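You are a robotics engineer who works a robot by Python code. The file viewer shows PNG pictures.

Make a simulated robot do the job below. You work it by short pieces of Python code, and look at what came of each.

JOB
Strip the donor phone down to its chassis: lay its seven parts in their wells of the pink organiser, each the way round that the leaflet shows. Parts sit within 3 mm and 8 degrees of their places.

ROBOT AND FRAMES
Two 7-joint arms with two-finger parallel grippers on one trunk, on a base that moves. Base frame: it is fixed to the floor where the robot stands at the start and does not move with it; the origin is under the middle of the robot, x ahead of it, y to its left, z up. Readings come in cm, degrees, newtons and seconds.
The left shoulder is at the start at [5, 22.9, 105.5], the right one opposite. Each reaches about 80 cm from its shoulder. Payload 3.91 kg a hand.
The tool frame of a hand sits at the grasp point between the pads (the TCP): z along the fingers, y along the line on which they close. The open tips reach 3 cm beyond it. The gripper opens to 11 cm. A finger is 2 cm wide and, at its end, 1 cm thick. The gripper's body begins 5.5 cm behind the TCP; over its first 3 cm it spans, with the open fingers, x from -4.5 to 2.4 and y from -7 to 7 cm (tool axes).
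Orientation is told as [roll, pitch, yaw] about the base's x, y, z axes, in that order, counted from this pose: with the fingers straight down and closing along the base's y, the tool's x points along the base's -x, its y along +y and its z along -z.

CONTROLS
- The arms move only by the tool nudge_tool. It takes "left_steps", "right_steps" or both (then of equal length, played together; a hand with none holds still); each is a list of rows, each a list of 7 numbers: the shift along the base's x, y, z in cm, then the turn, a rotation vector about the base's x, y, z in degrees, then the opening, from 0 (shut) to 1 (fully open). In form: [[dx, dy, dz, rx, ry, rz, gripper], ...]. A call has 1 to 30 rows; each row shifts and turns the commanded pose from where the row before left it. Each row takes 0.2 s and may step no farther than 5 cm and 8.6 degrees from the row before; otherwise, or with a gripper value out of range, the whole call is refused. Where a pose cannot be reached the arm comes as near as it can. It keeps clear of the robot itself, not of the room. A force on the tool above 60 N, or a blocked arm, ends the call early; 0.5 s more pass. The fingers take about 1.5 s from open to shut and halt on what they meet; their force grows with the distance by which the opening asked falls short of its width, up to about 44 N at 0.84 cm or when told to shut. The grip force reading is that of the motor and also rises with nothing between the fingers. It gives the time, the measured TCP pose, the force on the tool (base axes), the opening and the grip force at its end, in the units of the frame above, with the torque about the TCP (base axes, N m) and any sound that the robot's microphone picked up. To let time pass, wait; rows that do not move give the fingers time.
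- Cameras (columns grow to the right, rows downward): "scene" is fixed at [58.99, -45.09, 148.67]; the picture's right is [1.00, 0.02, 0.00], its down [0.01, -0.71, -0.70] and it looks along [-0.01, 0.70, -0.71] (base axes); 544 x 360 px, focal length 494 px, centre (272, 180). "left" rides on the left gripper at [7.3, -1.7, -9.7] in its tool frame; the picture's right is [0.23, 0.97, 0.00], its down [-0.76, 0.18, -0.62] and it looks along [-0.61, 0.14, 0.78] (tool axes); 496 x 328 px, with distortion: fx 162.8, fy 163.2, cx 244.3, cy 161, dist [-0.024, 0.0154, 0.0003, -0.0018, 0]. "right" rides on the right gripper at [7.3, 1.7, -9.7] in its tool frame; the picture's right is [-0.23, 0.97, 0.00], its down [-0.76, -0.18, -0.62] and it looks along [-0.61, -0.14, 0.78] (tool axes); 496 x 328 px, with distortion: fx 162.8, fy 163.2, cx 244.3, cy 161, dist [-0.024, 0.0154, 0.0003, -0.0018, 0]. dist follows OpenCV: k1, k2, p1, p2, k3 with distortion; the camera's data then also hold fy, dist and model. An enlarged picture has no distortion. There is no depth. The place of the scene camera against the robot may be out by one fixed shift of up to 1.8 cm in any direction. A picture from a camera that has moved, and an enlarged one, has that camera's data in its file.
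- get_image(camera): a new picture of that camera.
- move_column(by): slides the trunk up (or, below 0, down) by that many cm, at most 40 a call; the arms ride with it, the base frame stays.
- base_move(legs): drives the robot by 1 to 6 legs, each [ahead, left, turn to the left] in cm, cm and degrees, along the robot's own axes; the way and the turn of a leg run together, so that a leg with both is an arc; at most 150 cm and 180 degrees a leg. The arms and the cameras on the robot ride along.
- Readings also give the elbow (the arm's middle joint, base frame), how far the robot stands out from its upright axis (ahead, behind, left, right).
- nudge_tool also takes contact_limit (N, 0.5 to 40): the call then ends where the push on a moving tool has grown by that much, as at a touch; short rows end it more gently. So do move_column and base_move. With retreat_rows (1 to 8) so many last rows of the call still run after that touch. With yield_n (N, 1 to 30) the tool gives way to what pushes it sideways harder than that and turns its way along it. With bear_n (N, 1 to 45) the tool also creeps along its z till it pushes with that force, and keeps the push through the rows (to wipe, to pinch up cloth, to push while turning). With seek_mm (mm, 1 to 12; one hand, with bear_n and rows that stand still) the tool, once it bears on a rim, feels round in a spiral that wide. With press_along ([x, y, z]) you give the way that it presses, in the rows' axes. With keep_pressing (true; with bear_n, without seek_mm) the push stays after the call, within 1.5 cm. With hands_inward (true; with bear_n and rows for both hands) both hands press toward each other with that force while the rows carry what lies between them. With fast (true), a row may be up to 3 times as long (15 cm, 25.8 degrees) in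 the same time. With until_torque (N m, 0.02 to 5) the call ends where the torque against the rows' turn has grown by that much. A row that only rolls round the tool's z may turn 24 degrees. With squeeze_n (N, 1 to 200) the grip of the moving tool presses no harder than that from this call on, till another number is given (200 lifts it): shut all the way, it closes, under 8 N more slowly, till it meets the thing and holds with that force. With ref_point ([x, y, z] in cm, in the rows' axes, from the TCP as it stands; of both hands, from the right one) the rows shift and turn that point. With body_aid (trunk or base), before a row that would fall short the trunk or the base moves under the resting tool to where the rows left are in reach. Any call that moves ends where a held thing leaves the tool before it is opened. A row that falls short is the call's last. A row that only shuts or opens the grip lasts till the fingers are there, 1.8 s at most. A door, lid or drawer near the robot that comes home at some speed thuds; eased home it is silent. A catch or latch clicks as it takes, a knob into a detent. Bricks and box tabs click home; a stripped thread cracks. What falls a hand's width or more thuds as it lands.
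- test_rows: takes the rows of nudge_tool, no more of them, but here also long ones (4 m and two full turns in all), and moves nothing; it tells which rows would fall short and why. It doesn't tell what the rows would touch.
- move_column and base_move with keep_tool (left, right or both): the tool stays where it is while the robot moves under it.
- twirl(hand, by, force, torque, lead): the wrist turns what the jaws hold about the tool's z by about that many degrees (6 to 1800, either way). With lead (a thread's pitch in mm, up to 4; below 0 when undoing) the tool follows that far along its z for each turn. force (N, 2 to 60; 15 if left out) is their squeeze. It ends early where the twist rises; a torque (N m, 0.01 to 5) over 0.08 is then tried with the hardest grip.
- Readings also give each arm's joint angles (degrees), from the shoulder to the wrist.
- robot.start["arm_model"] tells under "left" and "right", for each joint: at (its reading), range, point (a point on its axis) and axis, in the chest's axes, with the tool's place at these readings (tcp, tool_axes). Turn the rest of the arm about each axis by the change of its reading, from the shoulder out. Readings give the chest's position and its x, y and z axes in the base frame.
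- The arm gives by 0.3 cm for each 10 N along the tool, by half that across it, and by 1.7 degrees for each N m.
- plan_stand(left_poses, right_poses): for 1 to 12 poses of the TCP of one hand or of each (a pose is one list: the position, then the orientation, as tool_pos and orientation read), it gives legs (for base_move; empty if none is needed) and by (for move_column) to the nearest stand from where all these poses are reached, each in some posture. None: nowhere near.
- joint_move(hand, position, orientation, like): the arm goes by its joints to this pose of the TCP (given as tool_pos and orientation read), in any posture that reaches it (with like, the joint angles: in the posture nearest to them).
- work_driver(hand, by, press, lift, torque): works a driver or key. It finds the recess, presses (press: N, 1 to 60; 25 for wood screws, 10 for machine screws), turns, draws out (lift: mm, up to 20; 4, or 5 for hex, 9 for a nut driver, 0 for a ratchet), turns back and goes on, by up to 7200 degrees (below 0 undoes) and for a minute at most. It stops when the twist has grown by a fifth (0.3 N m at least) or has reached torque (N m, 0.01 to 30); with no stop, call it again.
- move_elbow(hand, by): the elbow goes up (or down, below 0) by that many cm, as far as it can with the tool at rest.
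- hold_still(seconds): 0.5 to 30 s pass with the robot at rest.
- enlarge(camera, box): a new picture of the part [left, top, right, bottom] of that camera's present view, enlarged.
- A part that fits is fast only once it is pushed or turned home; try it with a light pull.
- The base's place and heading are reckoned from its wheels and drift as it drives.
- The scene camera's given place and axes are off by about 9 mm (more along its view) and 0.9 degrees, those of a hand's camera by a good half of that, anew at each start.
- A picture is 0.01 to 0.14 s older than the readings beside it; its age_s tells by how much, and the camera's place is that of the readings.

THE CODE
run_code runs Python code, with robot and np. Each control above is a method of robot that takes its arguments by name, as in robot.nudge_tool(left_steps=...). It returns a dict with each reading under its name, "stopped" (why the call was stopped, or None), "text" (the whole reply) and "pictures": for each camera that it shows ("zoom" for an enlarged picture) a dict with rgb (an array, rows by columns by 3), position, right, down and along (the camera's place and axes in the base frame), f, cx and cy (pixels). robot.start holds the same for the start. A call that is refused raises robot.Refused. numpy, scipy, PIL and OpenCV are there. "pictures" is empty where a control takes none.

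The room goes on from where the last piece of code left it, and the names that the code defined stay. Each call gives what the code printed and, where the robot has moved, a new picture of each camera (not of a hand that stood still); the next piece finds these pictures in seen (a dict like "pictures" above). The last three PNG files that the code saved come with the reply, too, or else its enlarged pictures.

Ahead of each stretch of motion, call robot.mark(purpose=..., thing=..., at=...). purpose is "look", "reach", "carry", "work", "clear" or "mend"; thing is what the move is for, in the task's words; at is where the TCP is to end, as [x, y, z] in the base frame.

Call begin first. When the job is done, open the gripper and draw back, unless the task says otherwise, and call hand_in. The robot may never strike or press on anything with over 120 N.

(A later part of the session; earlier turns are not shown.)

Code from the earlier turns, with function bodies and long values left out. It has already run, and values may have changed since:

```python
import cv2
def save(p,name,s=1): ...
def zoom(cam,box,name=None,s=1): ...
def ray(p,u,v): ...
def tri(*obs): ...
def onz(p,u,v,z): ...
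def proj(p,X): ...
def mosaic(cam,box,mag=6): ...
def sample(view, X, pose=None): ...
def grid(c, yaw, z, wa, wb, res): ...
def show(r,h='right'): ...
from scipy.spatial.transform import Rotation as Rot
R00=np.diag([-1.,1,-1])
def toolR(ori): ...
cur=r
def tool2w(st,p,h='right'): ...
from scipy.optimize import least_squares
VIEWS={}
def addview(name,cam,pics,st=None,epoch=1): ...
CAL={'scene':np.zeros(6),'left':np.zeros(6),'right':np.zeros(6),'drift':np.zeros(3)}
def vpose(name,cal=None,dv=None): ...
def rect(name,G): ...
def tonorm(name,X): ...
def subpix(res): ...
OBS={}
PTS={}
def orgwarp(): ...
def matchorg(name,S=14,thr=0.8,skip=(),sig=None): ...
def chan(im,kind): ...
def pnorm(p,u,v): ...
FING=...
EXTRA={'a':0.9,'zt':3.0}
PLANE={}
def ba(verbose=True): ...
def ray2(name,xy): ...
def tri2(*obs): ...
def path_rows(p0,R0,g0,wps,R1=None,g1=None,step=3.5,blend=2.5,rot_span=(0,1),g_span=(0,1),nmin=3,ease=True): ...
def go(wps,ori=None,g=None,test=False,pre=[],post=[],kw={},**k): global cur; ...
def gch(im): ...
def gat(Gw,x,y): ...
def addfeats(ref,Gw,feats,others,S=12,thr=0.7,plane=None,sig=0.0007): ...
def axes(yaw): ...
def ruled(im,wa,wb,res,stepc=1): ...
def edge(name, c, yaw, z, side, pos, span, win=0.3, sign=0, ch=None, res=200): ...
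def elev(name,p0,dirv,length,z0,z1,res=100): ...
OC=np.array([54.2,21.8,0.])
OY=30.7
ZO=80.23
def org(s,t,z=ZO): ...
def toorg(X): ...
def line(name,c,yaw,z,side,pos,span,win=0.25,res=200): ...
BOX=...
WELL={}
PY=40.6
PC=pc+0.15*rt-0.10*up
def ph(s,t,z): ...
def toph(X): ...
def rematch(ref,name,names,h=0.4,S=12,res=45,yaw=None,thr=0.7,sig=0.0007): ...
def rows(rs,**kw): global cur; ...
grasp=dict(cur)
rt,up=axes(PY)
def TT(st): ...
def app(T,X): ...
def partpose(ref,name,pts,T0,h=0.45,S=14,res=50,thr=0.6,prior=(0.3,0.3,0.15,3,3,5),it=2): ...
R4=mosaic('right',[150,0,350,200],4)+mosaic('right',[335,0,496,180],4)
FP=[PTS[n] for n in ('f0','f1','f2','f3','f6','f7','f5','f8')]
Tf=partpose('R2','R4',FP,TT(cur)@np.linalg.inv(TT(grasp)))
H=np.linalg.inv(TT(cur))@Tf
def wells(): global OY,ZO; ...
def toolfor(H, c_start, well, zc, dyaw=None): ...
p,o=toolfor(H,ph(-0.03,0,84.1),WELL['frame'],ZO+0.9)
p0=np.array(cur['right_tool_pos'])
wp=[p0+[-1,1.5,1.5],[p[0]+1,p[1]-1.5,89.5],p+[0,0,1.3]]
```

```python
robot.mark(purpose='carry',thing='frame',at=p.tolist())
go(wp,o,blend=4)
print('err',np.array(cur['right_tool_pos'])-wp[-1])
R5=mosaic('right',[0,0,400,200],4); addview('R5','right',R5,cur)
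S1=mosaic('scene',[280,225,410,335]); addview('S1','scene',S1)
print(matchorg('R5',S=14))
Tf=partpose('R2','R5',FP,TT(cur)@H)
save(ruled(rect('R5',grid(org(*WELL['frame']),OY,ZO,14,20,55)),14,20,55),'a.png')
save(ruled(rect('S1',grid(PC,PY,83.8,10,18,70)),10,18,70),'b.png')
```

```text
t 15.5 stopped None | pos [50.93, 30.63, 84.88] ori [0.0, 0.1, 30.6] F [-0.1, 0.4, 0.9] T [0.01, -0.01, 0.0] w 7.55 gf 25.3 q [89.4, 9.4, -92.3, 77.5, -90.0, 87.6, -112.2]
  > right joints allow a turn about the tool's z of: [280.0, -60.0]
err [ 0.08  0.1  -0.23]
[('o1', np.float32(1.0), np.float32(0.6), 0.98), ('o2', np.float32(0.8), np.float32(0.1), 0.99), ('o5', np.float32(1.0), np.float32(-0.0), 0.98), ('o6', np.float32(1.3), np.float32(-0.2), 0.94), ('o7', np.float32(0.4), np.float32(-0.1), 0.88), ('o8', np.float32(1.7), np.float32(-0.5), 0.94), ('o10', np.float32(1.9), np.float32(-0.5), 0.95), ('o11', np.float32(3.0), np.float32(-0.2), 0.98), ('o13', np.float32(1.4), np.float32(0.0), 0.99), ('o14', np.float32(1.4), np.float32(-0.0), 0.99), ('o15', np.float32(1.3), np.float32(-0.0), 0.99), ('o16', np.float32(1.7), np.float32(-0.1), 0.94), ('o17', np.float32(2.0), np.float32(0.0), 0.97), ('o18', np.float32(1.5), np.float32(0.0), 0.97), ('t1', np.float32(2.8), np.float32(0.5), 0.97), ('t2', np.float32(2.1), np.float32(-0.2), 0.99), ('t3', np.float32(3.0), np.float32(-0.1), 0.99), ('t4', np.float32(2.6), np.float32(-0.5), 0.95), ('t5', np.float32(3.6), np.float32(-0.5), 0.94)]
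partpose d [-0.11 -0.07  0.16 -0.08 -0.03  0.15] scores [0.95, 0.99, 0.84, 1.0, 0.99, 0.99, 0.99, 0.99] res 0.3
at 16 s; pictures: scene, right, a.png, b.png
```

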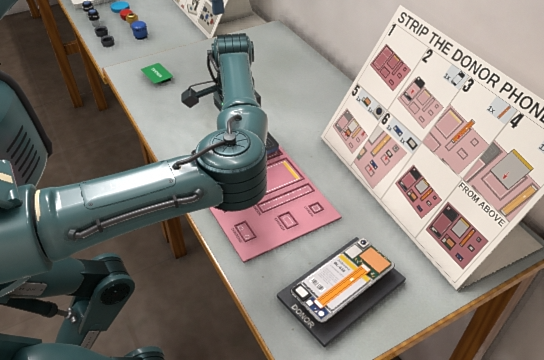

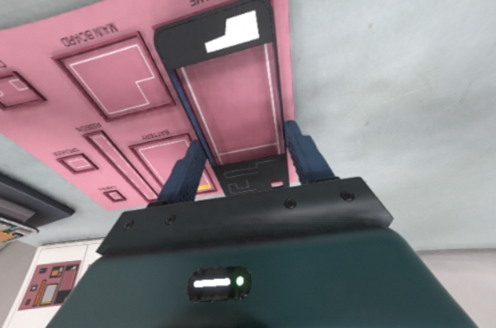

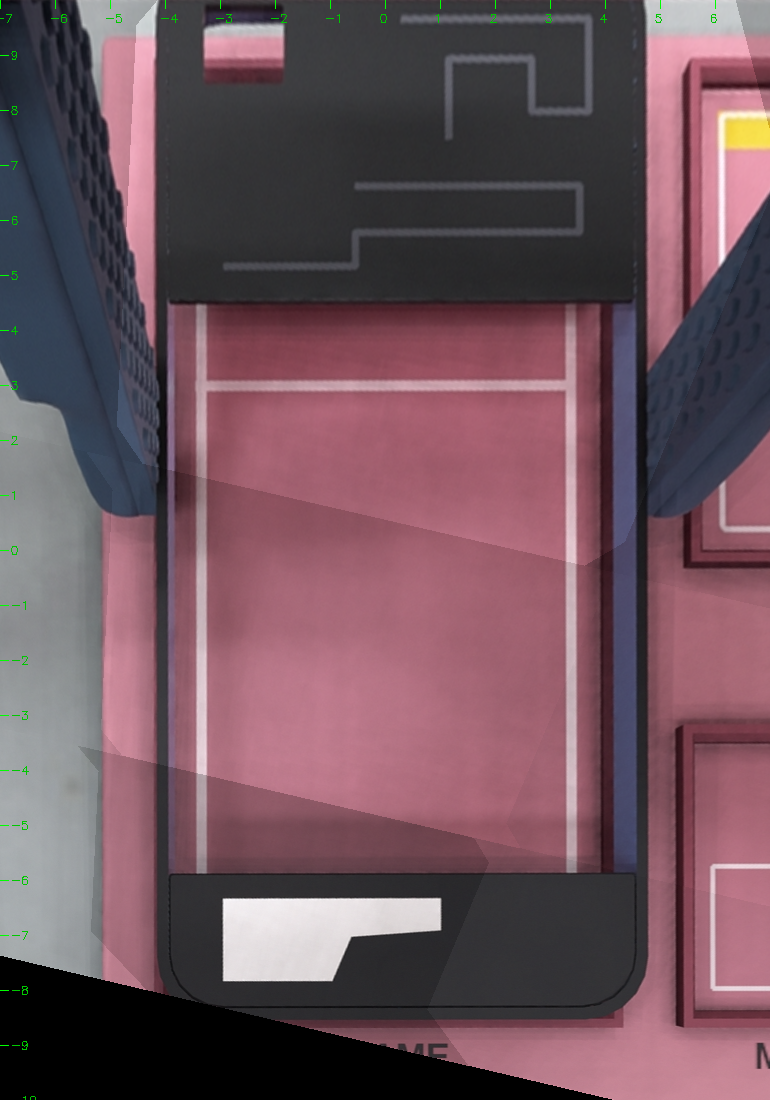

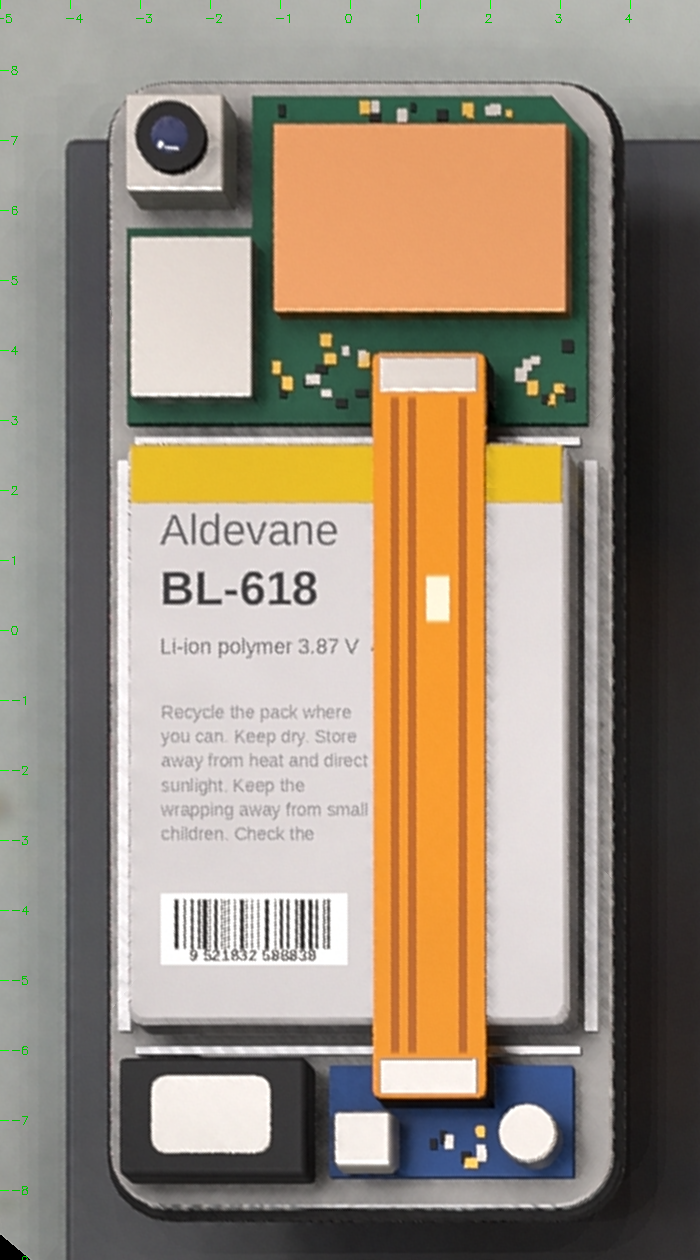

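```python
def camT(name):
    T=np.eye(4); T[:3,:3]=VIEWS[name]['R']; T[:3,3]=VIEWS[name]['o']; return T
for v in ('R0','R1','R2','R3','R4','R5'):
    M=np.linalg.inv(TT(VIEWS[v]['st']))@camT(v); print(v,M[:3,3].round(3),Rot.from_matrix(M[:3,:3]).as_rotvec(degrees=True), np.ptp([p['position'] for p in VIEWS[v]['pics']],axis=0))
r=robot.get_image(camera='right'); print(r.keys(), r['text'], r['pictures']['right']['position'],R5[0]['position'],R5[-1]['position'],cur['pictures']['right']['position'] if cur['pictures'] else None, seen['right']['position'])
```

```text
R0 [ 7.26  1.79 -9.58] [-27.48 -34.49  98.56] [0. 0. 0.]
R1 [ 7.45  1.79 -9.68] [-27.4  -34.65  98.7 ] [0. 0. 0.]
R2 [ 7.28  1.71 -9.7 ] [-27.36 -34.47  98.7 ] [0. 0. 0.]
R3 [ 7.36  1.81 -9.8 ] [-27.31 -34.58  98.83] [0. 0. 0.]
R4 [ 7.24  1.7  -9.69] [-27.28 -34.5   98.93] [0. 0. 0.]
R5 [ 7.38  1.71 -9.84] [-27.28 -34.57  98.73] [0. 0. 0.]
dict_keys(['stopped', 'text', 'taken', 'pictures']) taken [43.72 28.35 94.73] [43.72 28.35 94.73] [43.72 28.35 94.73] None [43.72 28.35 94.73]
at 16 s; pictures: none, as the robot has not moved
```

```python
Ms=[np.linalg.inv(TT(VIEWS[v]['st']))@camT(v) for v in ('R0','R1','R2','R3','R4','R5')]
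M0=np.eye(4); M0[:3,3]=[7.31,1.72,-9.71]; M0[:3,:3]=Rot.from_matrix([m[:3,:3] for m in Ms]).mean().as_matrix()
def fuse(name):
    v=VIEWS[name]; A=camT(name); B=TT(v['st'])@M0; T=np.eye(4); T[:3,3]=(A[:3,3]+B[:3,3])/2; T[:3,:3]=Rot.from_matrix([A[:3,:3],B[:3,:3]]).mean().as_matrix()
    v['o']=T[:3,3].copy(); v['R']=T[:3,:3].copy(); Tt=T@np.linalg.inv(M0)
    v['st']['right_tool_pos']=Tt[:3,3].tolist(); v['st']['right_orientation']=Rot.from_matrix(Tt[:3,:3]@R00).as_euler('xyz',degrees=True).tolist()
for v in ('R0','R1','R2','R3','R4','R5'): fuse(v)
import inspect
def vT(name):
    o,R=vpose(name); T=np.eye(4); T[:3,:3]=R; T[:3,3]=o; return T
def mount():
    c=CAL['right']; D=np.eye(4); D[:3,3]=c[:3]; D[:3,:3]=Rot.from_rotvec(np.radians(c[3:])).as_matrix(); return M0@D
def tooltrue(name): return vT(name)@np.linalg.inv(mount())
def pose6(T): return T[:3,3],Rot.from_matrix(T[:3,:3]@R00).as_euler('xyz',degrees=True)
def ba(verbose=True):
    names=[n for n in PTS if sum((v,n) in OBS for v in VIEWS)>=(1 if n in PLANE else 2)]
    groups=sorted({PLANE[n] for n in names if n in PLANE}); vs=[v for v in VIEWS if any((v,n) in OBS for n in names)]
    x0=np.r_[CAL['scene'],CAL['left'],CAL['right'],CAL['drift'],EXTRA['a'],EXTRA['zt'],np.concatenate([VIEWS[v]['d'] for v in vs]),
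             [np.mean([PTS[n][2] for n in names if PLANE.get(n)==g]) for g in groups],np.concatenate([PTS[n] for n in names])]
    idx={n:i for i,n in enumerate(names)}; i0=23+6*len(vs); i1=i0+len(groups)
    ob={v:[(idx[n],)+OBS[(v,n)] for n in names if (v,n) in OBS] for v in vs}
    ob={v:(np.array([a[0] for a in o]),np.array([a[1] for a in o]),np.array([a[2] for a in o])) for v,o in ob.items() if o}
    pi=np.array([idx[n] for n in names if n in PLANE]); pg=np.array([groups.index(PLANE[n]) for n in names if n in PLANE])
    def f(x,det=False):
        cal={'scene':x[:6],'left':x[6:12],'right':x[12:18],'drift':x[18:21]}; P=x[i1:].reshape(-1,3); res=[];D={}
        res+=[x[:6]/[.7,.7,1.2,.7,.7,.7],x[6:12]/[.35,.35,.35,.4,.4,.4],x[12:18]/[.35,.35,.35,.4,.4,.4],x[18:21]/[.4,.4,.4],[(x[21]-.95)/.1,(x[22]-3)/.03]]
        for j,v in enumerate(vs):
            dv=x[23+6*j:29+6*j]; res.append(dv/([.04,.04,.04,.08,.08,.08] if VIEWS[v]['cam']!='scene' else 1e-3)); o,R=vpose(v,cal,dv)
            ii,xy,s=ob[v]; d=(P[ii]-o)@R; e=(d[:,:2]/d[:,2:]-xy)/s[:,None]; D[v]=(ii,e.copy())
            q=(e*e).sum(1,keepdims=True)/4+1e-12; res.append((e*np.sqrt(np.log1p(q)/q)).ravel())
        c=cal['right']; o=M0[:3,3]+M0[:3,:3]@c[:3]; R=M0[:3,:3]@Rot.from_rotvec(np.radians(c[3:])).as_matrix()
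        for v,sy,sx,xy,w in FING:
            d=(np.array([sx*x[21],sy*w/2,x[22]])-o)@R; e=(d[:2]/d[2]-xy)/0.002; res.append(e); D.setdefault('fing',[]).append(e)
        res.append((P[pi,2]-x[i0+pg])/0.01)
        return D if det else np.concatenate(res)
    s=least_squares(f,x0,method='lm',max_nfev=len(x0)*8); x=s.x
    CAL.update(scene=x[:6],left=x[6:12],right=x[12:18],drift=x[18:21]); EXTRA.update(a=x[21],zt=x[22])
    for j,v in enumerate(vs): VIEWS[v]['d']=x[23+6*j:29+6*j]
    for n,P in zip(names,x[i1:].reshape(-1,3)): PTS[n]=P
    C=np.linalg.inv(s.jac.T@s.jac); sd=np.sqrt(np.diag(C))
    if verbose:
        D=f(x,True); print('cost',round(s.cost,1),{k:v.round(2) for k,v in CAL.items()},EXTRA); print('sd right',sd[12:18],'planes',dict(zip(groups,x[i0:i1].round(2).tolist())),sd[i0:i1])
        for v in ob:
            ii,e=D[v]; nn=np.linalg.norm(e,axis=1); print(v,len(ii),'med',np.median(nn).round(2),'d',VIEWS[v]['d'],'bad',[(names[i],round(float(a),1)) for i,a in zip(ii,nn) if a>3.5])
        print('fing',np.array(D['fing']).ravel())
rematch('R2','R4',['rib0','b0','b1','b2'],h=0.5)
ba(); wells()
FP=[PTS[n] for n in ('f0','f1','f2','f3','f6','f7','f5','f8')]
Tf=partpose('R2','R5',FP,Tf); Tt=tooltrue('R5'); H=np.linalg.inv(Tt)@Tf
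save(ruled(rect('R2',grid(PC,PY,PTS['f0'][2],10,18,70)),10,18,70),'a.png')
print('tool true',pose6(Tt),'frame centre in tool',app(H,ph(0,0,PTS['f0'][2])),'in org',toorg(app(Tf,ph(0,0,PTS['f0'][2]))),app(Tf,ph(0,0,PTS['f0'][2]))[2])
```

```text
R4  rib0(1.4,-3.0|0.96) b0(0.5,-2.1|0.93) b1(0.8,-3.2|0.99) b2(0.7,-2.7|0.95)
cost 35.8 {'scene': array([ 0.65, -0.22,  1.07,  0.49, -0.43, -0.11]), 'left': array([ 0.35,  0.23,  0.  , -0.11, -0.78, -0.3 ]), 'right': array([ 0.19, -0.09, -0.49, -0.07, -0.25, -0.19]), 'drift': array([-0.07,  0.01,  0.05])} {'a': np.float64(0.9740771180119059), 'zt': np.float64(3.003240237423518)}
sd right [0.02 0.03 0.05 0.05 0.06 0.06] planes {'btop': 83.84, 'ftop': 84.06, 'org': 80.3} [0.06 0.06 0.06]
S 42 med 0.15 d [ 0. -0.  0.  0. -0. -0.] bad []
L0 37 med 0.19 d [ 0.   -0.02  0.03  0.    0.01  0.03] bad []
R0 30 med 0.26 d [-0.01  0.01 -0.02  0.02  0.03 -0.01] bad []
R1 31 med 0.28 d [-0.02  0.    0.01  0.01 -0.    0.03] bad []
L1 12 med 0.31 d [ 0.    0.02 -0.03 -0.01 -0.05 -0.04] bad []
R2 25 med 0.19 d [-0.01  0.06 -0.02 -0.04  0.04 -0.11] bad []
R3 15 med 0.22 d [ 0.04 -0.06  0.01  0.04 -0.09  0.07] bad []
R4 12 med 0.3 d [-0.01 -0.04  0.04  0.04 -0.   -0.04] bad []
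R5 19 med 0.27 d [-0.    0.02 -0.03 -0.07  0.01  0.06] bad []
fing [-0.19  0.19  0.15  0.37  0.04 -0.08  0.14 -0.46]
80.29755646195436 30.664191906738292 {'frame': array([-9.17,  0.9 ]), 'battery': array([-0.25,  5.05]), 'ribbon': array([5.76, 3.9 ]), 'camera': array([10.67,  7.41]), 'speaker': array([10.67,  1.4 ]), 'main': array([-0.25, -5.05]), 'charging': array([ 9.22, -6.35])}
partpose d [ 0.01  0.05 -0.02  0.1  -0.03 -0.03] scores [0.95, 0.99, 0.84, 1.0, 1.0, 0.99, 0.99, 0.99] res 0.26
tool true (array([50.91, 30.6 , 84.99]), array([-0.  ,  0.04, 30.55])) frame centre in tool [ 0.67 -0.08  2.58] in org [-9.17  0.98] 82.40780091226245
at 16 s; pictures: a.png
```

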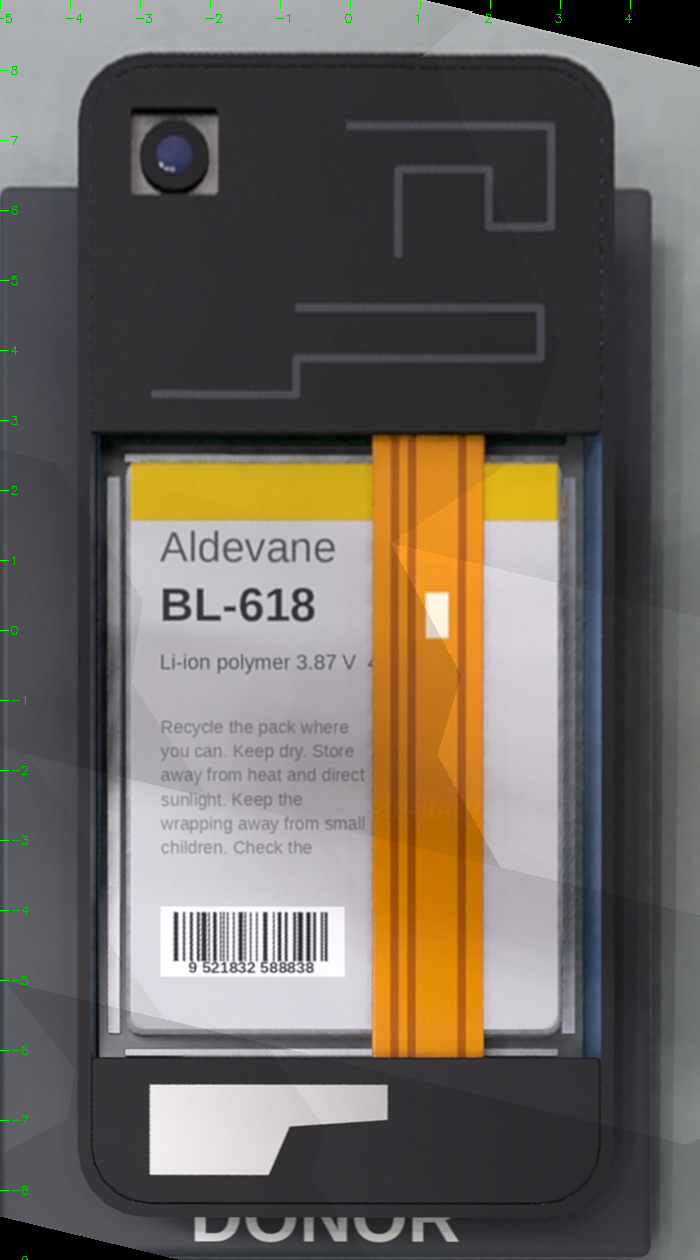

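```python
PC=ph(-0.055,-0.07,0)
ort,oup=axes(OY)
d=0.05*ort
rows([[d[0],d[1],-0.45,0,0,0.05,0],[0,0,-0.4,0,0,0,0],[0,0,-0.25,0,0,0,0],[0,0,-0.12,0,0,0,0],[0,0,-0.06,0,0,0,0]],contact_limit=3)
def snap(name,boxes=(([0,0,496,200],4),)):
    pics=[]
    for b,m in boxes: pics+=mosaic('right',b,m)
    addview(name,'right',pics,cur); fuse(name)
def localise(name,verbose=True):
    names=[n for n in PTS if (name,n) in OBS]; P=np.array([PTS[n] for n in names]); xy=np.array([OBS[(name,n)][0] for n in names])
    def f(dv):
        o,R=vpose(name,None,dv); d=(P-o)@R; e=(d[:,:2]/d[:,2:]-xy)/0.0005; q=(e*e).sum(1,keepdims=True)/4+1e-12
        return np.r_[(e*np.sqrt(np.log1p(q)/q)).ravel(),dv/[.04,.04,.04,.08,.08,.08]]
    s=least_squares(f,np.zeros(6)); VIEWS[name]['d']=s.x
    if verbose: print('loc',name,len(names),'d',s.x,'med',np.median(np.abs(s.fun[:-6])).round(2),'tool',*pose6(tooltrue(name)))
snap('R6'); matchorg('R6',S=10); localise('R6')
Tf=partpose('R2','R6',FP,tooltrue('R6')@H); c=app(Tf,ph(0,0,PTS['f0'][2])); print('frame',toorg(c),c[2],WELL['frame'])
save(ruled(rect('R6',grid(org(*WELL['frame']),OY,ZO+0.4,14,20,55)),14,20,55),'a.png')
```

```text
t 17.2 stopped stopped in row 5 (right hand): the force on the tool changed by as much as was asked; the commanded pose now lies on the row's line, as far along as the tool got | pos [51.1, 30.6, 83.82] ori [0.0, 0.0, 30.6] F [-0.5, -0.6, 0.1] T [0.01, 0.0, 0.01] w 7.55 gf 25.1 q [88.5, 9.3, -92.9, 77.1, -90.7, 86.6, -112.4]
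  > stopped in row 5 (right hand): the force on the tool changed by as much as was asked; the commanded pose now lies on the row's line, as far along as the tool got
loc R6 16 d [ 0.1  -0.02 -0.02 -0.03  0.02  0.02] med 0.24 tool [50.97 30.68 83.87] [ 0.05 -0.   30.61]
partpose d [-0.   -0.    0.    0.02  0.02 -0.  ] scores [0.94, 0.99, 0.84, 1.0, 0.99, 0.99, 0.99, 0.99] res 0.27
frame [-9.26  1.01] 81.29094178195575 [-9.17  0.9 ]
at 17 s; pictures: scene, right, a.png
```

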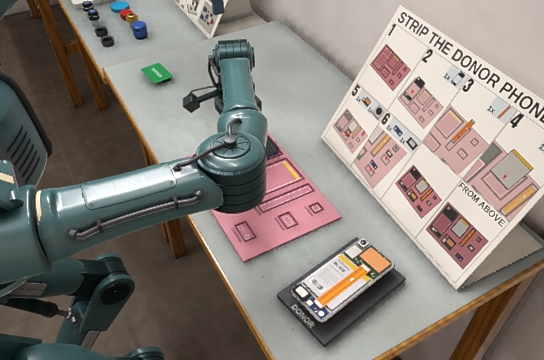

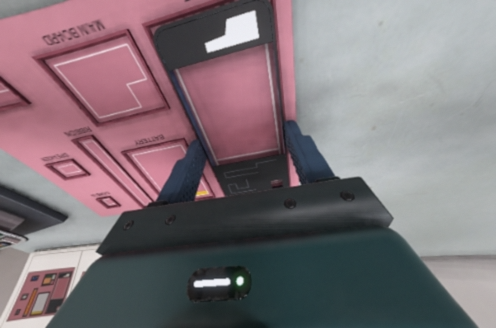

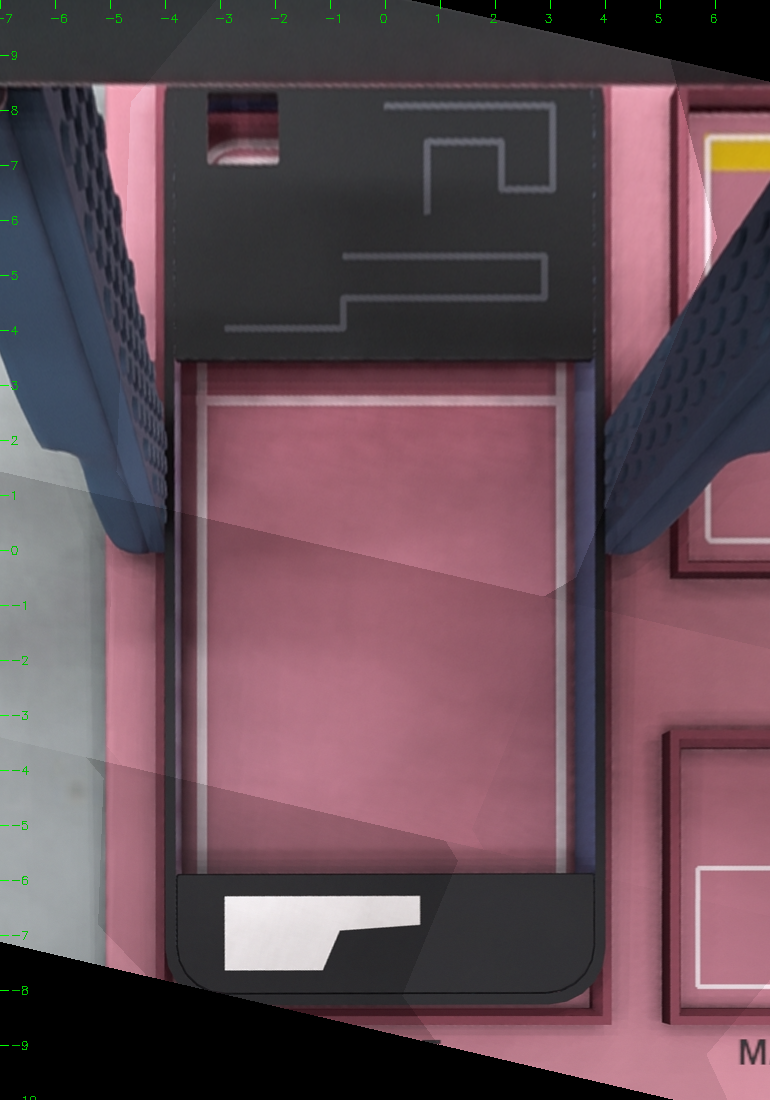

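```python
save(ruled(rect('S1',grid(ph(0,4.5,0),PY,83.9,9,8,130)),9,8,130),'a.png')
save(ruled(rect('S1',grid(ph(0,-6,0),PY,83.9,9,6,130)),9,6,130),'b.png')
z=zoom('scene',[335,240,395,285]); save(z,'c.png',2)
o,R=vpose('S1'); print(toph(o),o[2])
```

```text
[ 26.81 -35.89] 148.0601846972968
at 17 s; pictures: a.png, b.png, c.png
```

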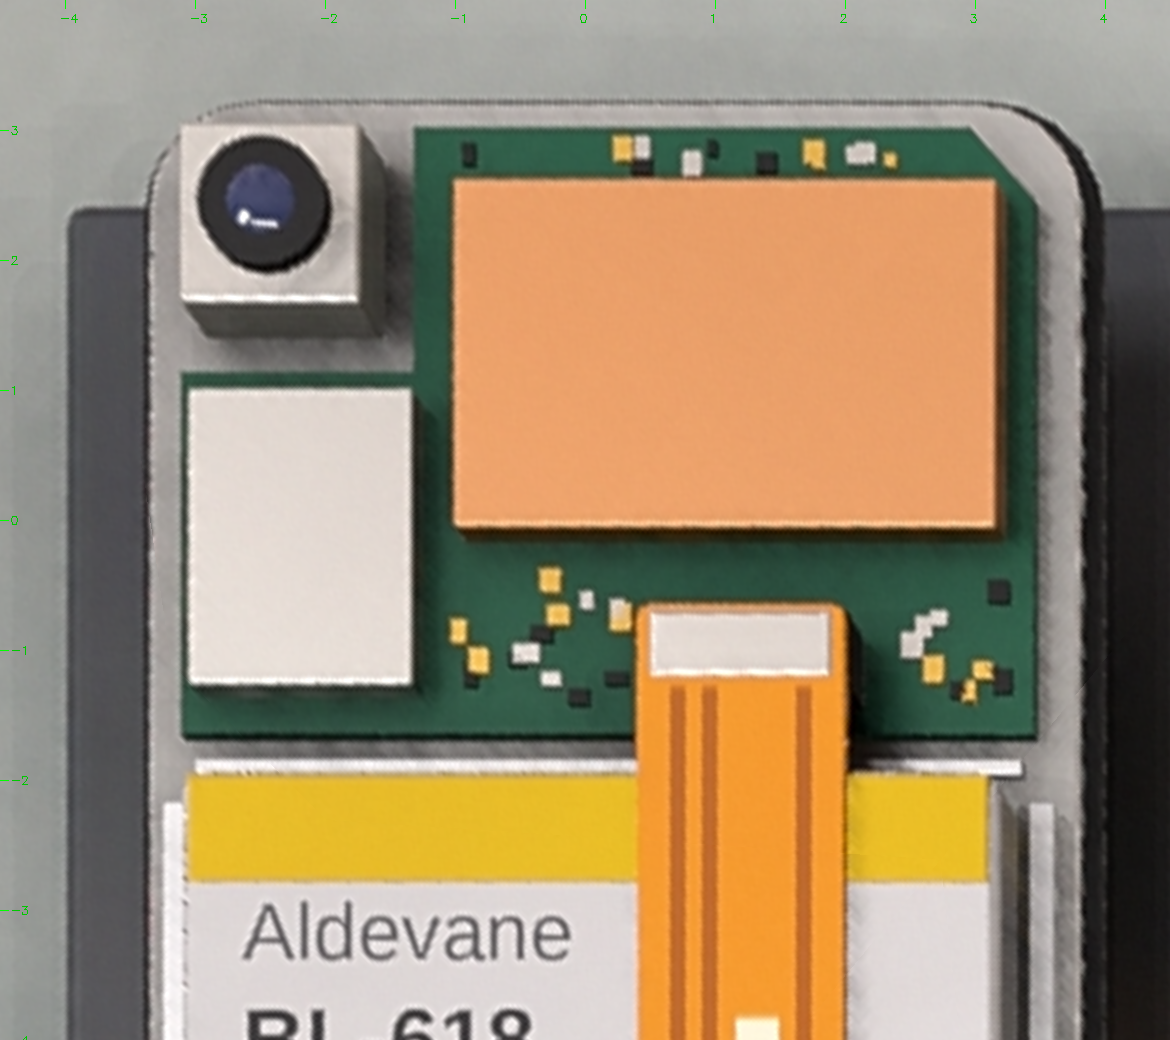

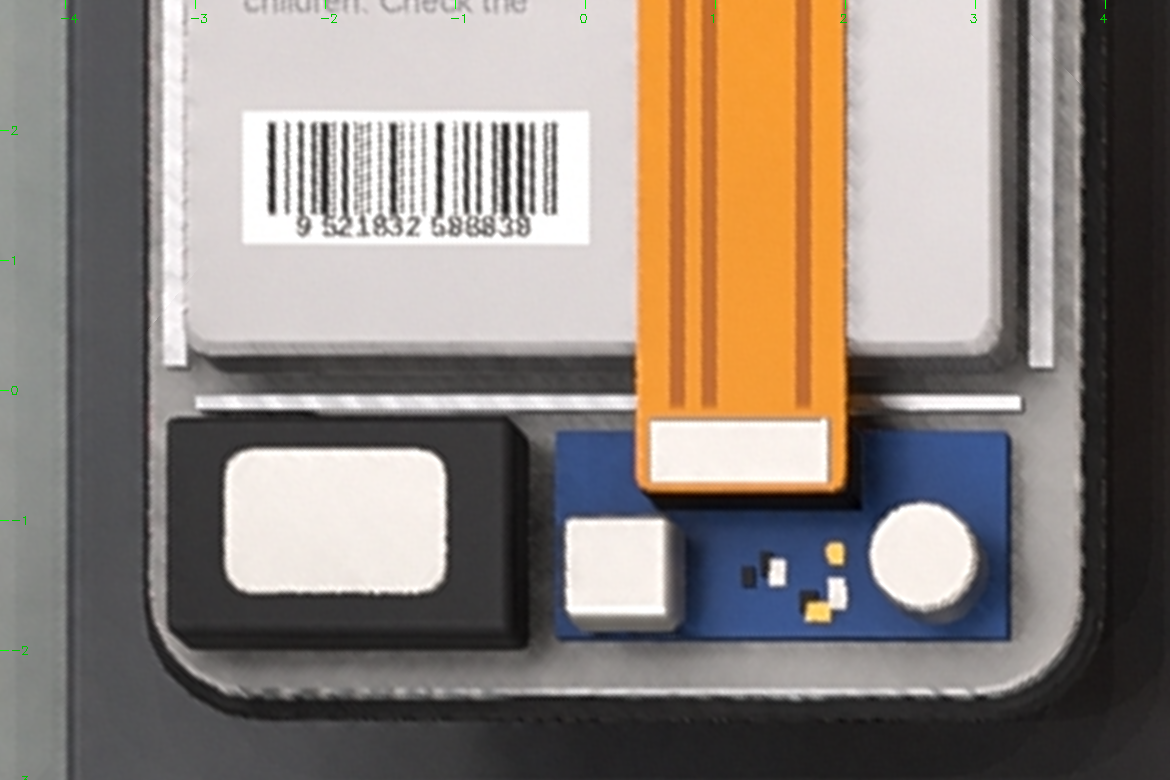

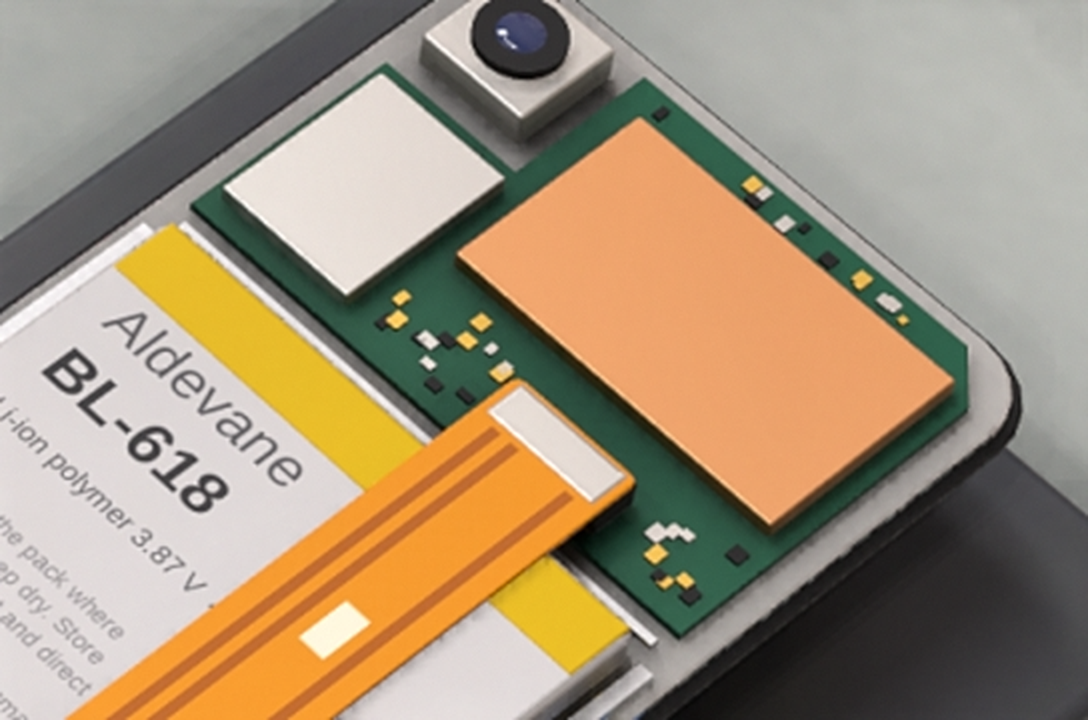

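```python
p0=np.array(cur['right_tool_pos'])
robot.mark(purpose='clear',thing='frame',at=(p0+[0,0,1.5]).tolist())
rows([[0,0,0,0,0,0,0.79],[0,0,0.5,0,0,0,0.79],[0,0,1.0,0,0,0,0.79]])
p0=np.array(cur['right_tool_pos']); tgt=ph(1.2,-1.3,90.0)
robot.mark(purpose='reach',thing='ribbon',at=tgt.tolist())
go([p0+[1.5,-2.5,5],tgt+[-2,3,1],tgt],PY,0.79,blend=4)
snap('R7',(([150,0,350,200],6),([335,0,496,180],4))); matchorg('R7',S=10,skip=('o0','o1','o2','o3','o4','o19','o20','o21')); rematch('R2','R7',['rib0','b0','b1','b2'],h=0.5); localise('R7')
save(ruled(rect('R7',grid(PC,PY,83.6,10,18,70)),10,18,70),'a.png')
S2=mosaic('scene',[175,120,310,200]); addview('S2','scene',S2)
save(ruled(rect('S2',grid(org(*WELL['frame']),OY,ZO+0.4,12,20,55)),12,20,55),'b.png')
```

```text
t 18.4 stopped None | pos [50.97, 30.58, 85.47] ori [0.0, 0.0, 30.6] F [0.4, 0.8, 0.3] T [-0.01, -0.01, 0.01] w 8.63 gf 0.0 q [89.9, 9.4, -91.9, 77.4, -89.7, 88.0, -112.3]
t 22.5 stopped None | pos [69.12, -2.25, 89.94] ori [0.0, 0.0, 40.4] F [-0.2, 0.1, -0.5] T [-0.01, 0.02, 0.01] w 8.63 gf 0.0 q [92.8, 62.4, -88.1, 91.8, -88.6, 94.3, -160.7]
  > right joints allow a turn about the tool's z of: [330.0, -10.0]
R7  rib0(-0.7,-0.7|0.98) b0(-1.5,-0.3|0.92) b1(-1.1,-1.1|1.00) b2(-1.1,-0.4|0.95)
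loc R7 15 d [-0.05 -0.02  0.04 -0.01  0.09 -0.06] med 0.27 tool [69.18 -2.23 89.92] [ 0.02 -0.11 40.53]
at 22 s; pictures: scene, right, a.png, b.png
```

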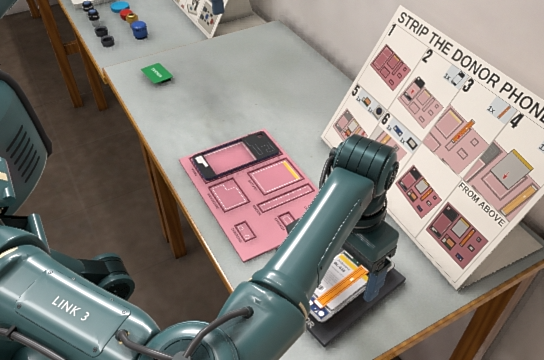

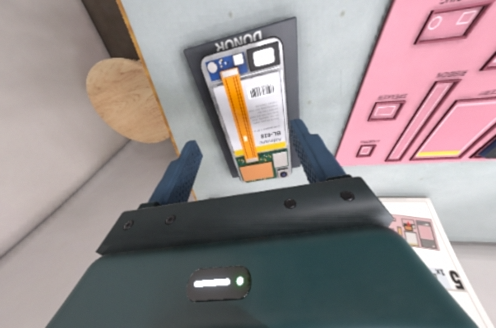

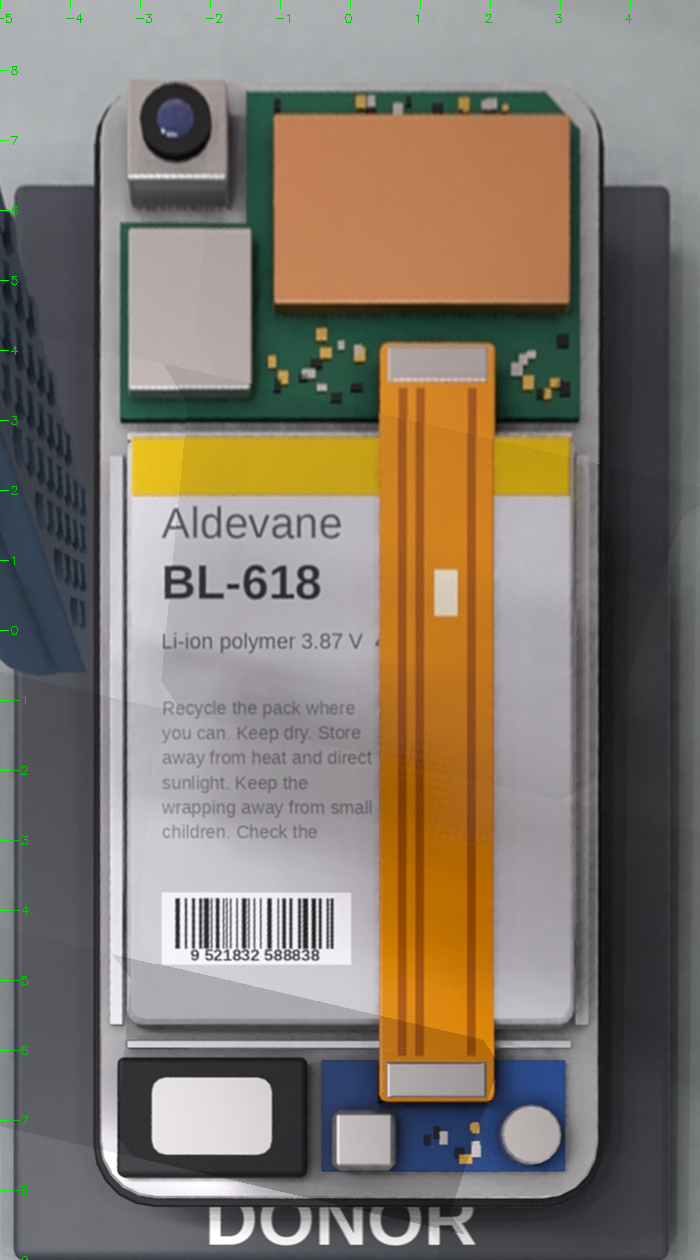

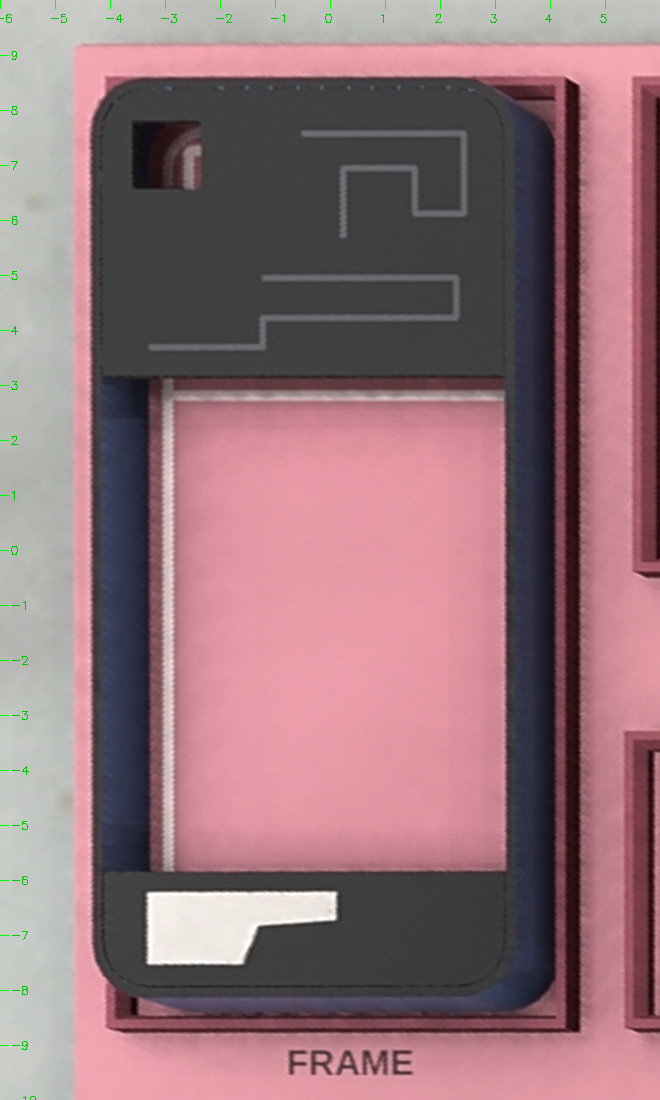

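```python
Gq=grid(PC,PY,83.6,10,18,70)
addfeats('R7',Gq,[('rib1',(393,352),(13,12)),('rib2',(482,352),(13,12)),('rib3',(436,1075),(52,16)),('rib4',(446,592),(20,30)),
 ('sh0',(276,118),(12,8)),('sh1',(272,298),(12,7)),('sh2',(566,120),10),('sv0',(132,234),10),('sv1',(248,234),10),('sv2',(132,384),(10,7)),
 ('mb0',(315,362),(48,36)),('mb1',(540,368),(32,36)),('mb2',(126,416),(10,6)),('mb3',(574,412),(12,8)),('cam0',(175,118),22),('cam1',(133,174),(9,6)),
 ('sp0',(212,1116),(66,44)),('cb0',(452,1144),(34,24)),('usb',(362,1138),(28,24)),('mic',(531,1134),30),('cb1',(560,1066),10),('wall',(116,1020),12),('wall2',(582,1020),(10,12)),('b3',(165,495),(38,8)),('b4',(530,495),(34,8))],['S1'],S=24,thr=0.5)
for n in [n for n in PTS if ('S1',n) in OBS]:
    X,e=tri2(('R7',OBS[('R7',n)][0]),('S1',OBS[('S1',n)][0])); PTS[n]=X; print(n,toph(X),X[2].round(2),e)
for n in ('rib0','b0','b1','b2'): print(n,toph(PTS[n]),PTS[n][2].round(2))
z=zoom('right',[212,60,268,100]); save(z,'a.png',2)
z=zoom('right',[225,135,295,185]); save(z,'b.png',2)
```

```text
rib1  S1(-10.1,4.6|0.92)
rib2  S1(-13.0,4.6|0.94)
rib3  S1(-11.2,-7.2|0.89)
rib4  S1(-11.6,1.1|0.98)
sh0  S1(-3.4,2.6|0.88)
sh1  S1(-4.0,2.1|0.97)
sh2  S1(-12.4,-18.7|0.61)
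sv0  S1(-0.3,2.2|0.91)
sv1  S1(-3.9,2.0|0.99)
sv2  S1(-0.5,0.2|0.91)
mb0  S1(0.8,0.3|0.95)
mb1  S1(1.5,0.2|0.95)
mb2  S1(3.1,-1.9|0.98)
mb3  S1(7.3,-0.3|0.97)
cam0  S1(-7.8,7.4|0.76)
cam1  S1(-4.8,4.5|0.89)
sp0  S1(-5.6,-5.1|0.98)
cb0  S1(1.7,1.0|0.94)
usb  S1(-5.4,-4.8|0.97)
mic  S1(-7.2,-4.5|0.93)
cb1  S1(6.8,3.0|0.82)
wall  S1(3.2,3.4|0.92)
wall2  S1(15.5,23.4|0.71)
b3  S1(-8.9,1.9|0.88)
b4  S1(-10.7,2.2|0.99)
rib1 [0.6  3.72] 83.9 [0.01, 0.01]
rib2 [1.84 3.69] 83.94 [0.0, 0.0]
rib3 [ 1.2  -6.41] 83.91 [0.0, 0.0]
rib4 [1.34 0.35] 83.91 [0.0, 0.0]
sh0 [-1.05  7.19] 83.72 [0.0, 0.0]
sh1 [-1.1   4.62] 83.74 [0.0, 0.0]
sh2 [3.04 7.32] 83.72 [0.13, 0.13]
sv0 [-3.1  5.6] 83.65 [0.01, 0.01]
sv1 [-1.45  5.53] 83.73 [0.0, 0.0]
sv2 [-3.1   3.49] 83.62 [0.0, 0.0]
mb0 [-0.49  3.83] 83.58 [0.0, 0.0]
mb1 [2.73 3.76] 83.57 [0.0, 0.0]
mb2 [-3.22  3.16] 83.45 [0.0, 0.0]
mb3 [3.25 3.22] 83.43 [0.01, 0.01]
cam0 [-2.46  6.99] 83.92 [0.0, 0.0]
cam1 [-3.06  6.3 ] 83.81 [0.0, 0.0]
sp0 [-1.95 -6.98] 83.82 [0.0, 0.0]
cb0 [ 1.47 -7.35] 83.56 [0.0, 0.0]
usb [ 0.17 -7.28] 83.77 [0.01, 0.01]
mic [ 2.56 -7.22] 83.78 [0.0, 0.0]
cb1 [ 3.05 -6.21] 83.44 [0.0, 0.0]
wall [-3.36 -5.55] 83.44 [0.0, 0.0]
wall2 [ 3.4  -5.58] 83.12 [0.11, 0.11]
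b3 [-2.6   1.68] 83.96 [0.0, 0.0]
b4 [2.52 1.74] 83.86 [0.0, 0.0]
rib0 [1.35 0.35] 83.91
b0 [-1.35 -4.33] 83.84
b1 [-1.55  0.49] 83.84
b2 [-1.22 -2.08] 83.84
at 22 s; pictures: a.png, b.png
```

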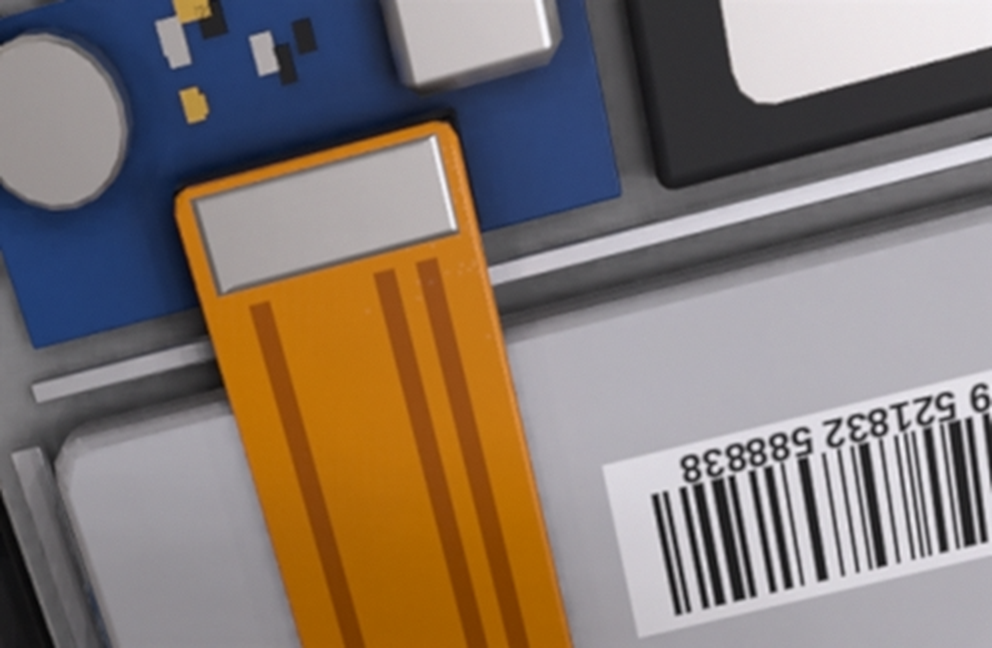

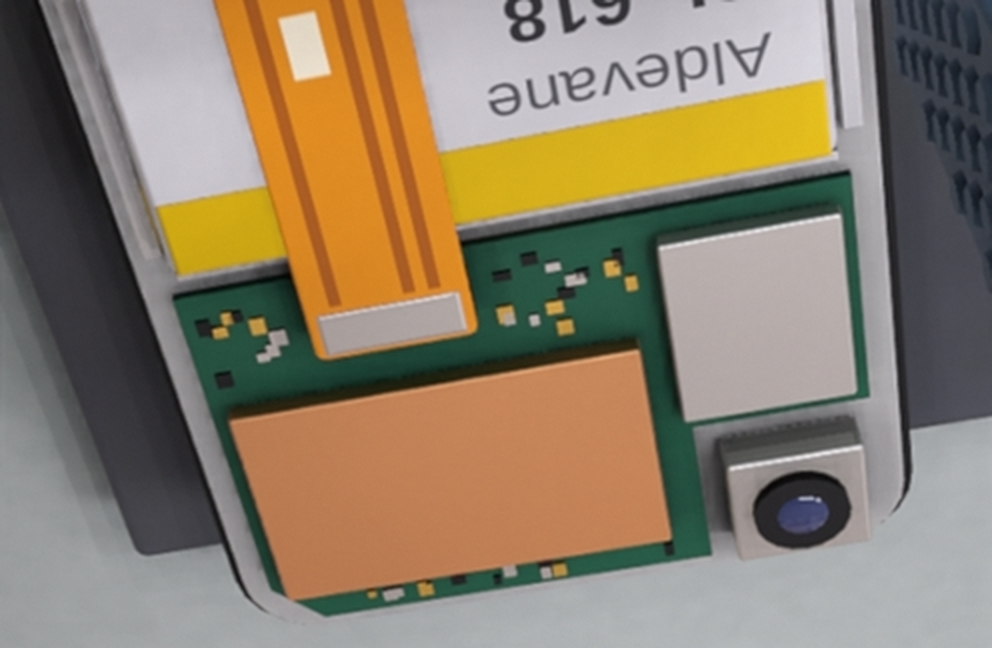

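```python
ORANGE=(1,0,-1); 
def E(v,z,side,pos,span,sign=0,ch=None,win=0.2): return edge(v,PC,PY,z,side,pos,span,win,sign,ch)
for v in ('R7','S1'):
    print(v,'ribbon L',[E(v,83.91,'s',0.42,sp,1,ORANGE) for sp in((-5,-4),(-1,0),(3,3.6))],'R',[E(v,83.91,'s',2.0,sp,-1,ORANGE) for sp in((-5,-4),(-1,0),(3,3.6))],
      'top',E(v,83.91,'t',3.95,(0.7,1.7),-1,ORANGE),'bot',E(v,83.91,'t',-6.7,(0.7,1.7),1,ORANGE))
    print('  batt top',E(v,83.84,'t',2.6,(-2,0),-1,ORANGE),'shield near',E(v,83.72,'t',4.6,(0,2),1,(1,0,0)))
save(ruled(rect('R7',grid(ph(1.2,3.6,0),PY,83.8,7,5,150)),7,5,150,0.5),'a.png')
```

```text
R7 ribbon L [0.4, 0.4, 0.4] R [1.995, 1.995, 2.015] top 3.875 bot -6.78
  batt top 2.58 shield near 4.565
S1 ribbon L [0.41, 0.41, 0.395] R [2.0, 2.0, 2.015] top 3.865 bot -6.8
  batt top 2.57 shield near 4.555
at 22 s; pictures: a.png
```

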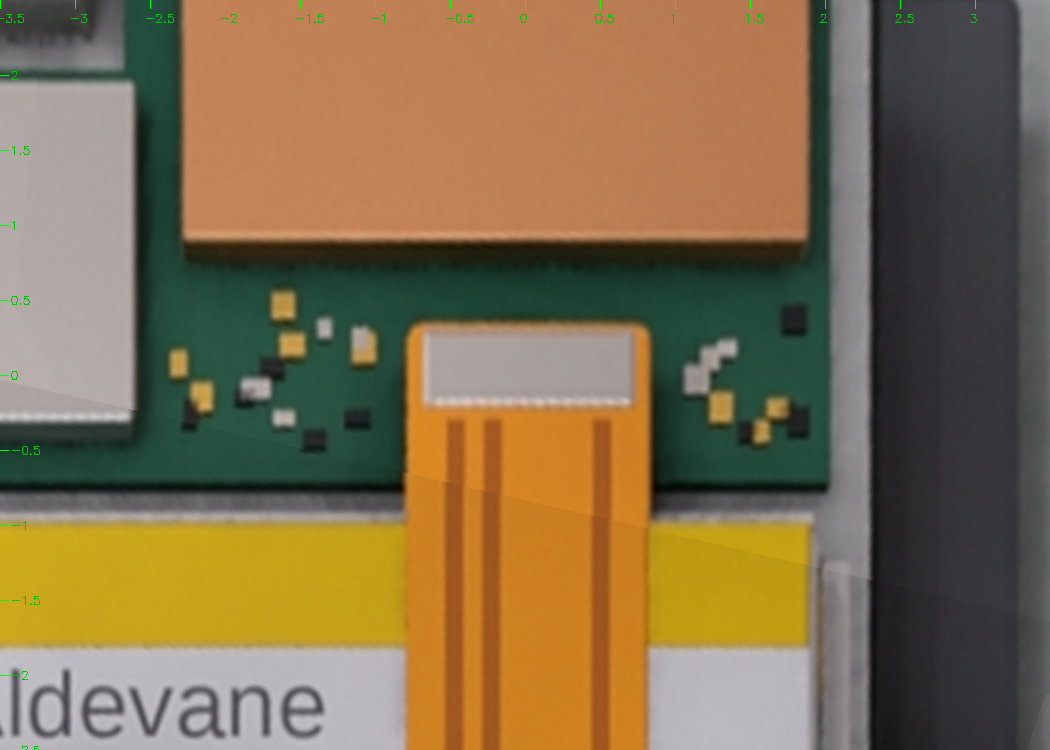

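```python
def setcur(name):
    p,o=pose6(tooltrue(name)); cur['right_tool_pos']=p.tolist(); cur['right_orientation']=o.tolist()
setcur('R7')
tgt=ph(1.2,3.72,87.4)
robot.mark(purpose='reach',thing='ribbon',at=ph(1.2,3.72,86.73).tolist())
go([tgt+[0,0,1.5],tgt],PY,0.235,step=1.3,g_span=(0,0.8),post=[[0,0,0,0,0,0,0.235]])
def look(name,refs,skip=(),boxes=(([150,0,350,200],6),([335,0,496,180],4)),h=0.4):
    snap(name,boxes); n=len(matchorg(name,S=10,skip=('o0','o1','o2','o3','o4','o19','o20','o21')+tuple(skip)))
    for ref,names in refs.items(): rematch(ref,name,names,h=h)
    localise(name); setcur(name); p=np.array(cur['right_tool_pos']); print('tool in phone',toph(p),'in org',toorg(p),'tip z',(p[2]-3).round(2))
look('R8',{'R2':['b0','b1','b2','rib0'],'R7':['sv2','mb2','mb3','b4','rib1','rib2']})
save(zoom('right',[195,100,305,200]),'a.png',2)
```

```text
t 24.6 stopped None | pos [73.0, 1.04, 87.54] ori [-0.1, 0.2, 40.7] F [-0.4, -0.1, 0.3] T [-0.01, 0.03, 0.01] w 2.77 gf 0.0 q [90.0, 53.2, -88.7, 78.5, -90.5, 91.5, -165.2]
  > right joints allow a turn about the tool's z of: [330.0, 0.0]
R8  b0(-0.1,-0.1|0.98) b1(0.2,-1.3|0.98) b2(0.2,-0.6|0.97) rib0(0.7,-0.8|0.99)
R8  sv2(-0.2,-1.9|0.99) mb2(-0.2,-1.5|0.92) mb3(0.7,-0.8|0.50) b4(1.0,-1.0|0.98) rib1(0.1,-1.2|0.98) rib2(-0.2,-1.4|0.97)
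loc R8 14 d [ 0.03 -0.06  0.05 -0.07 -0.08 -0.14] med 0.37 tool [73.01  1.   87.44] [-0.32  0.17 40.79]
tool in phone [1.22 3.67] in org [27.49  5.57] tip z 84.44
at 25 s; pictures: scene, right, a.png
```

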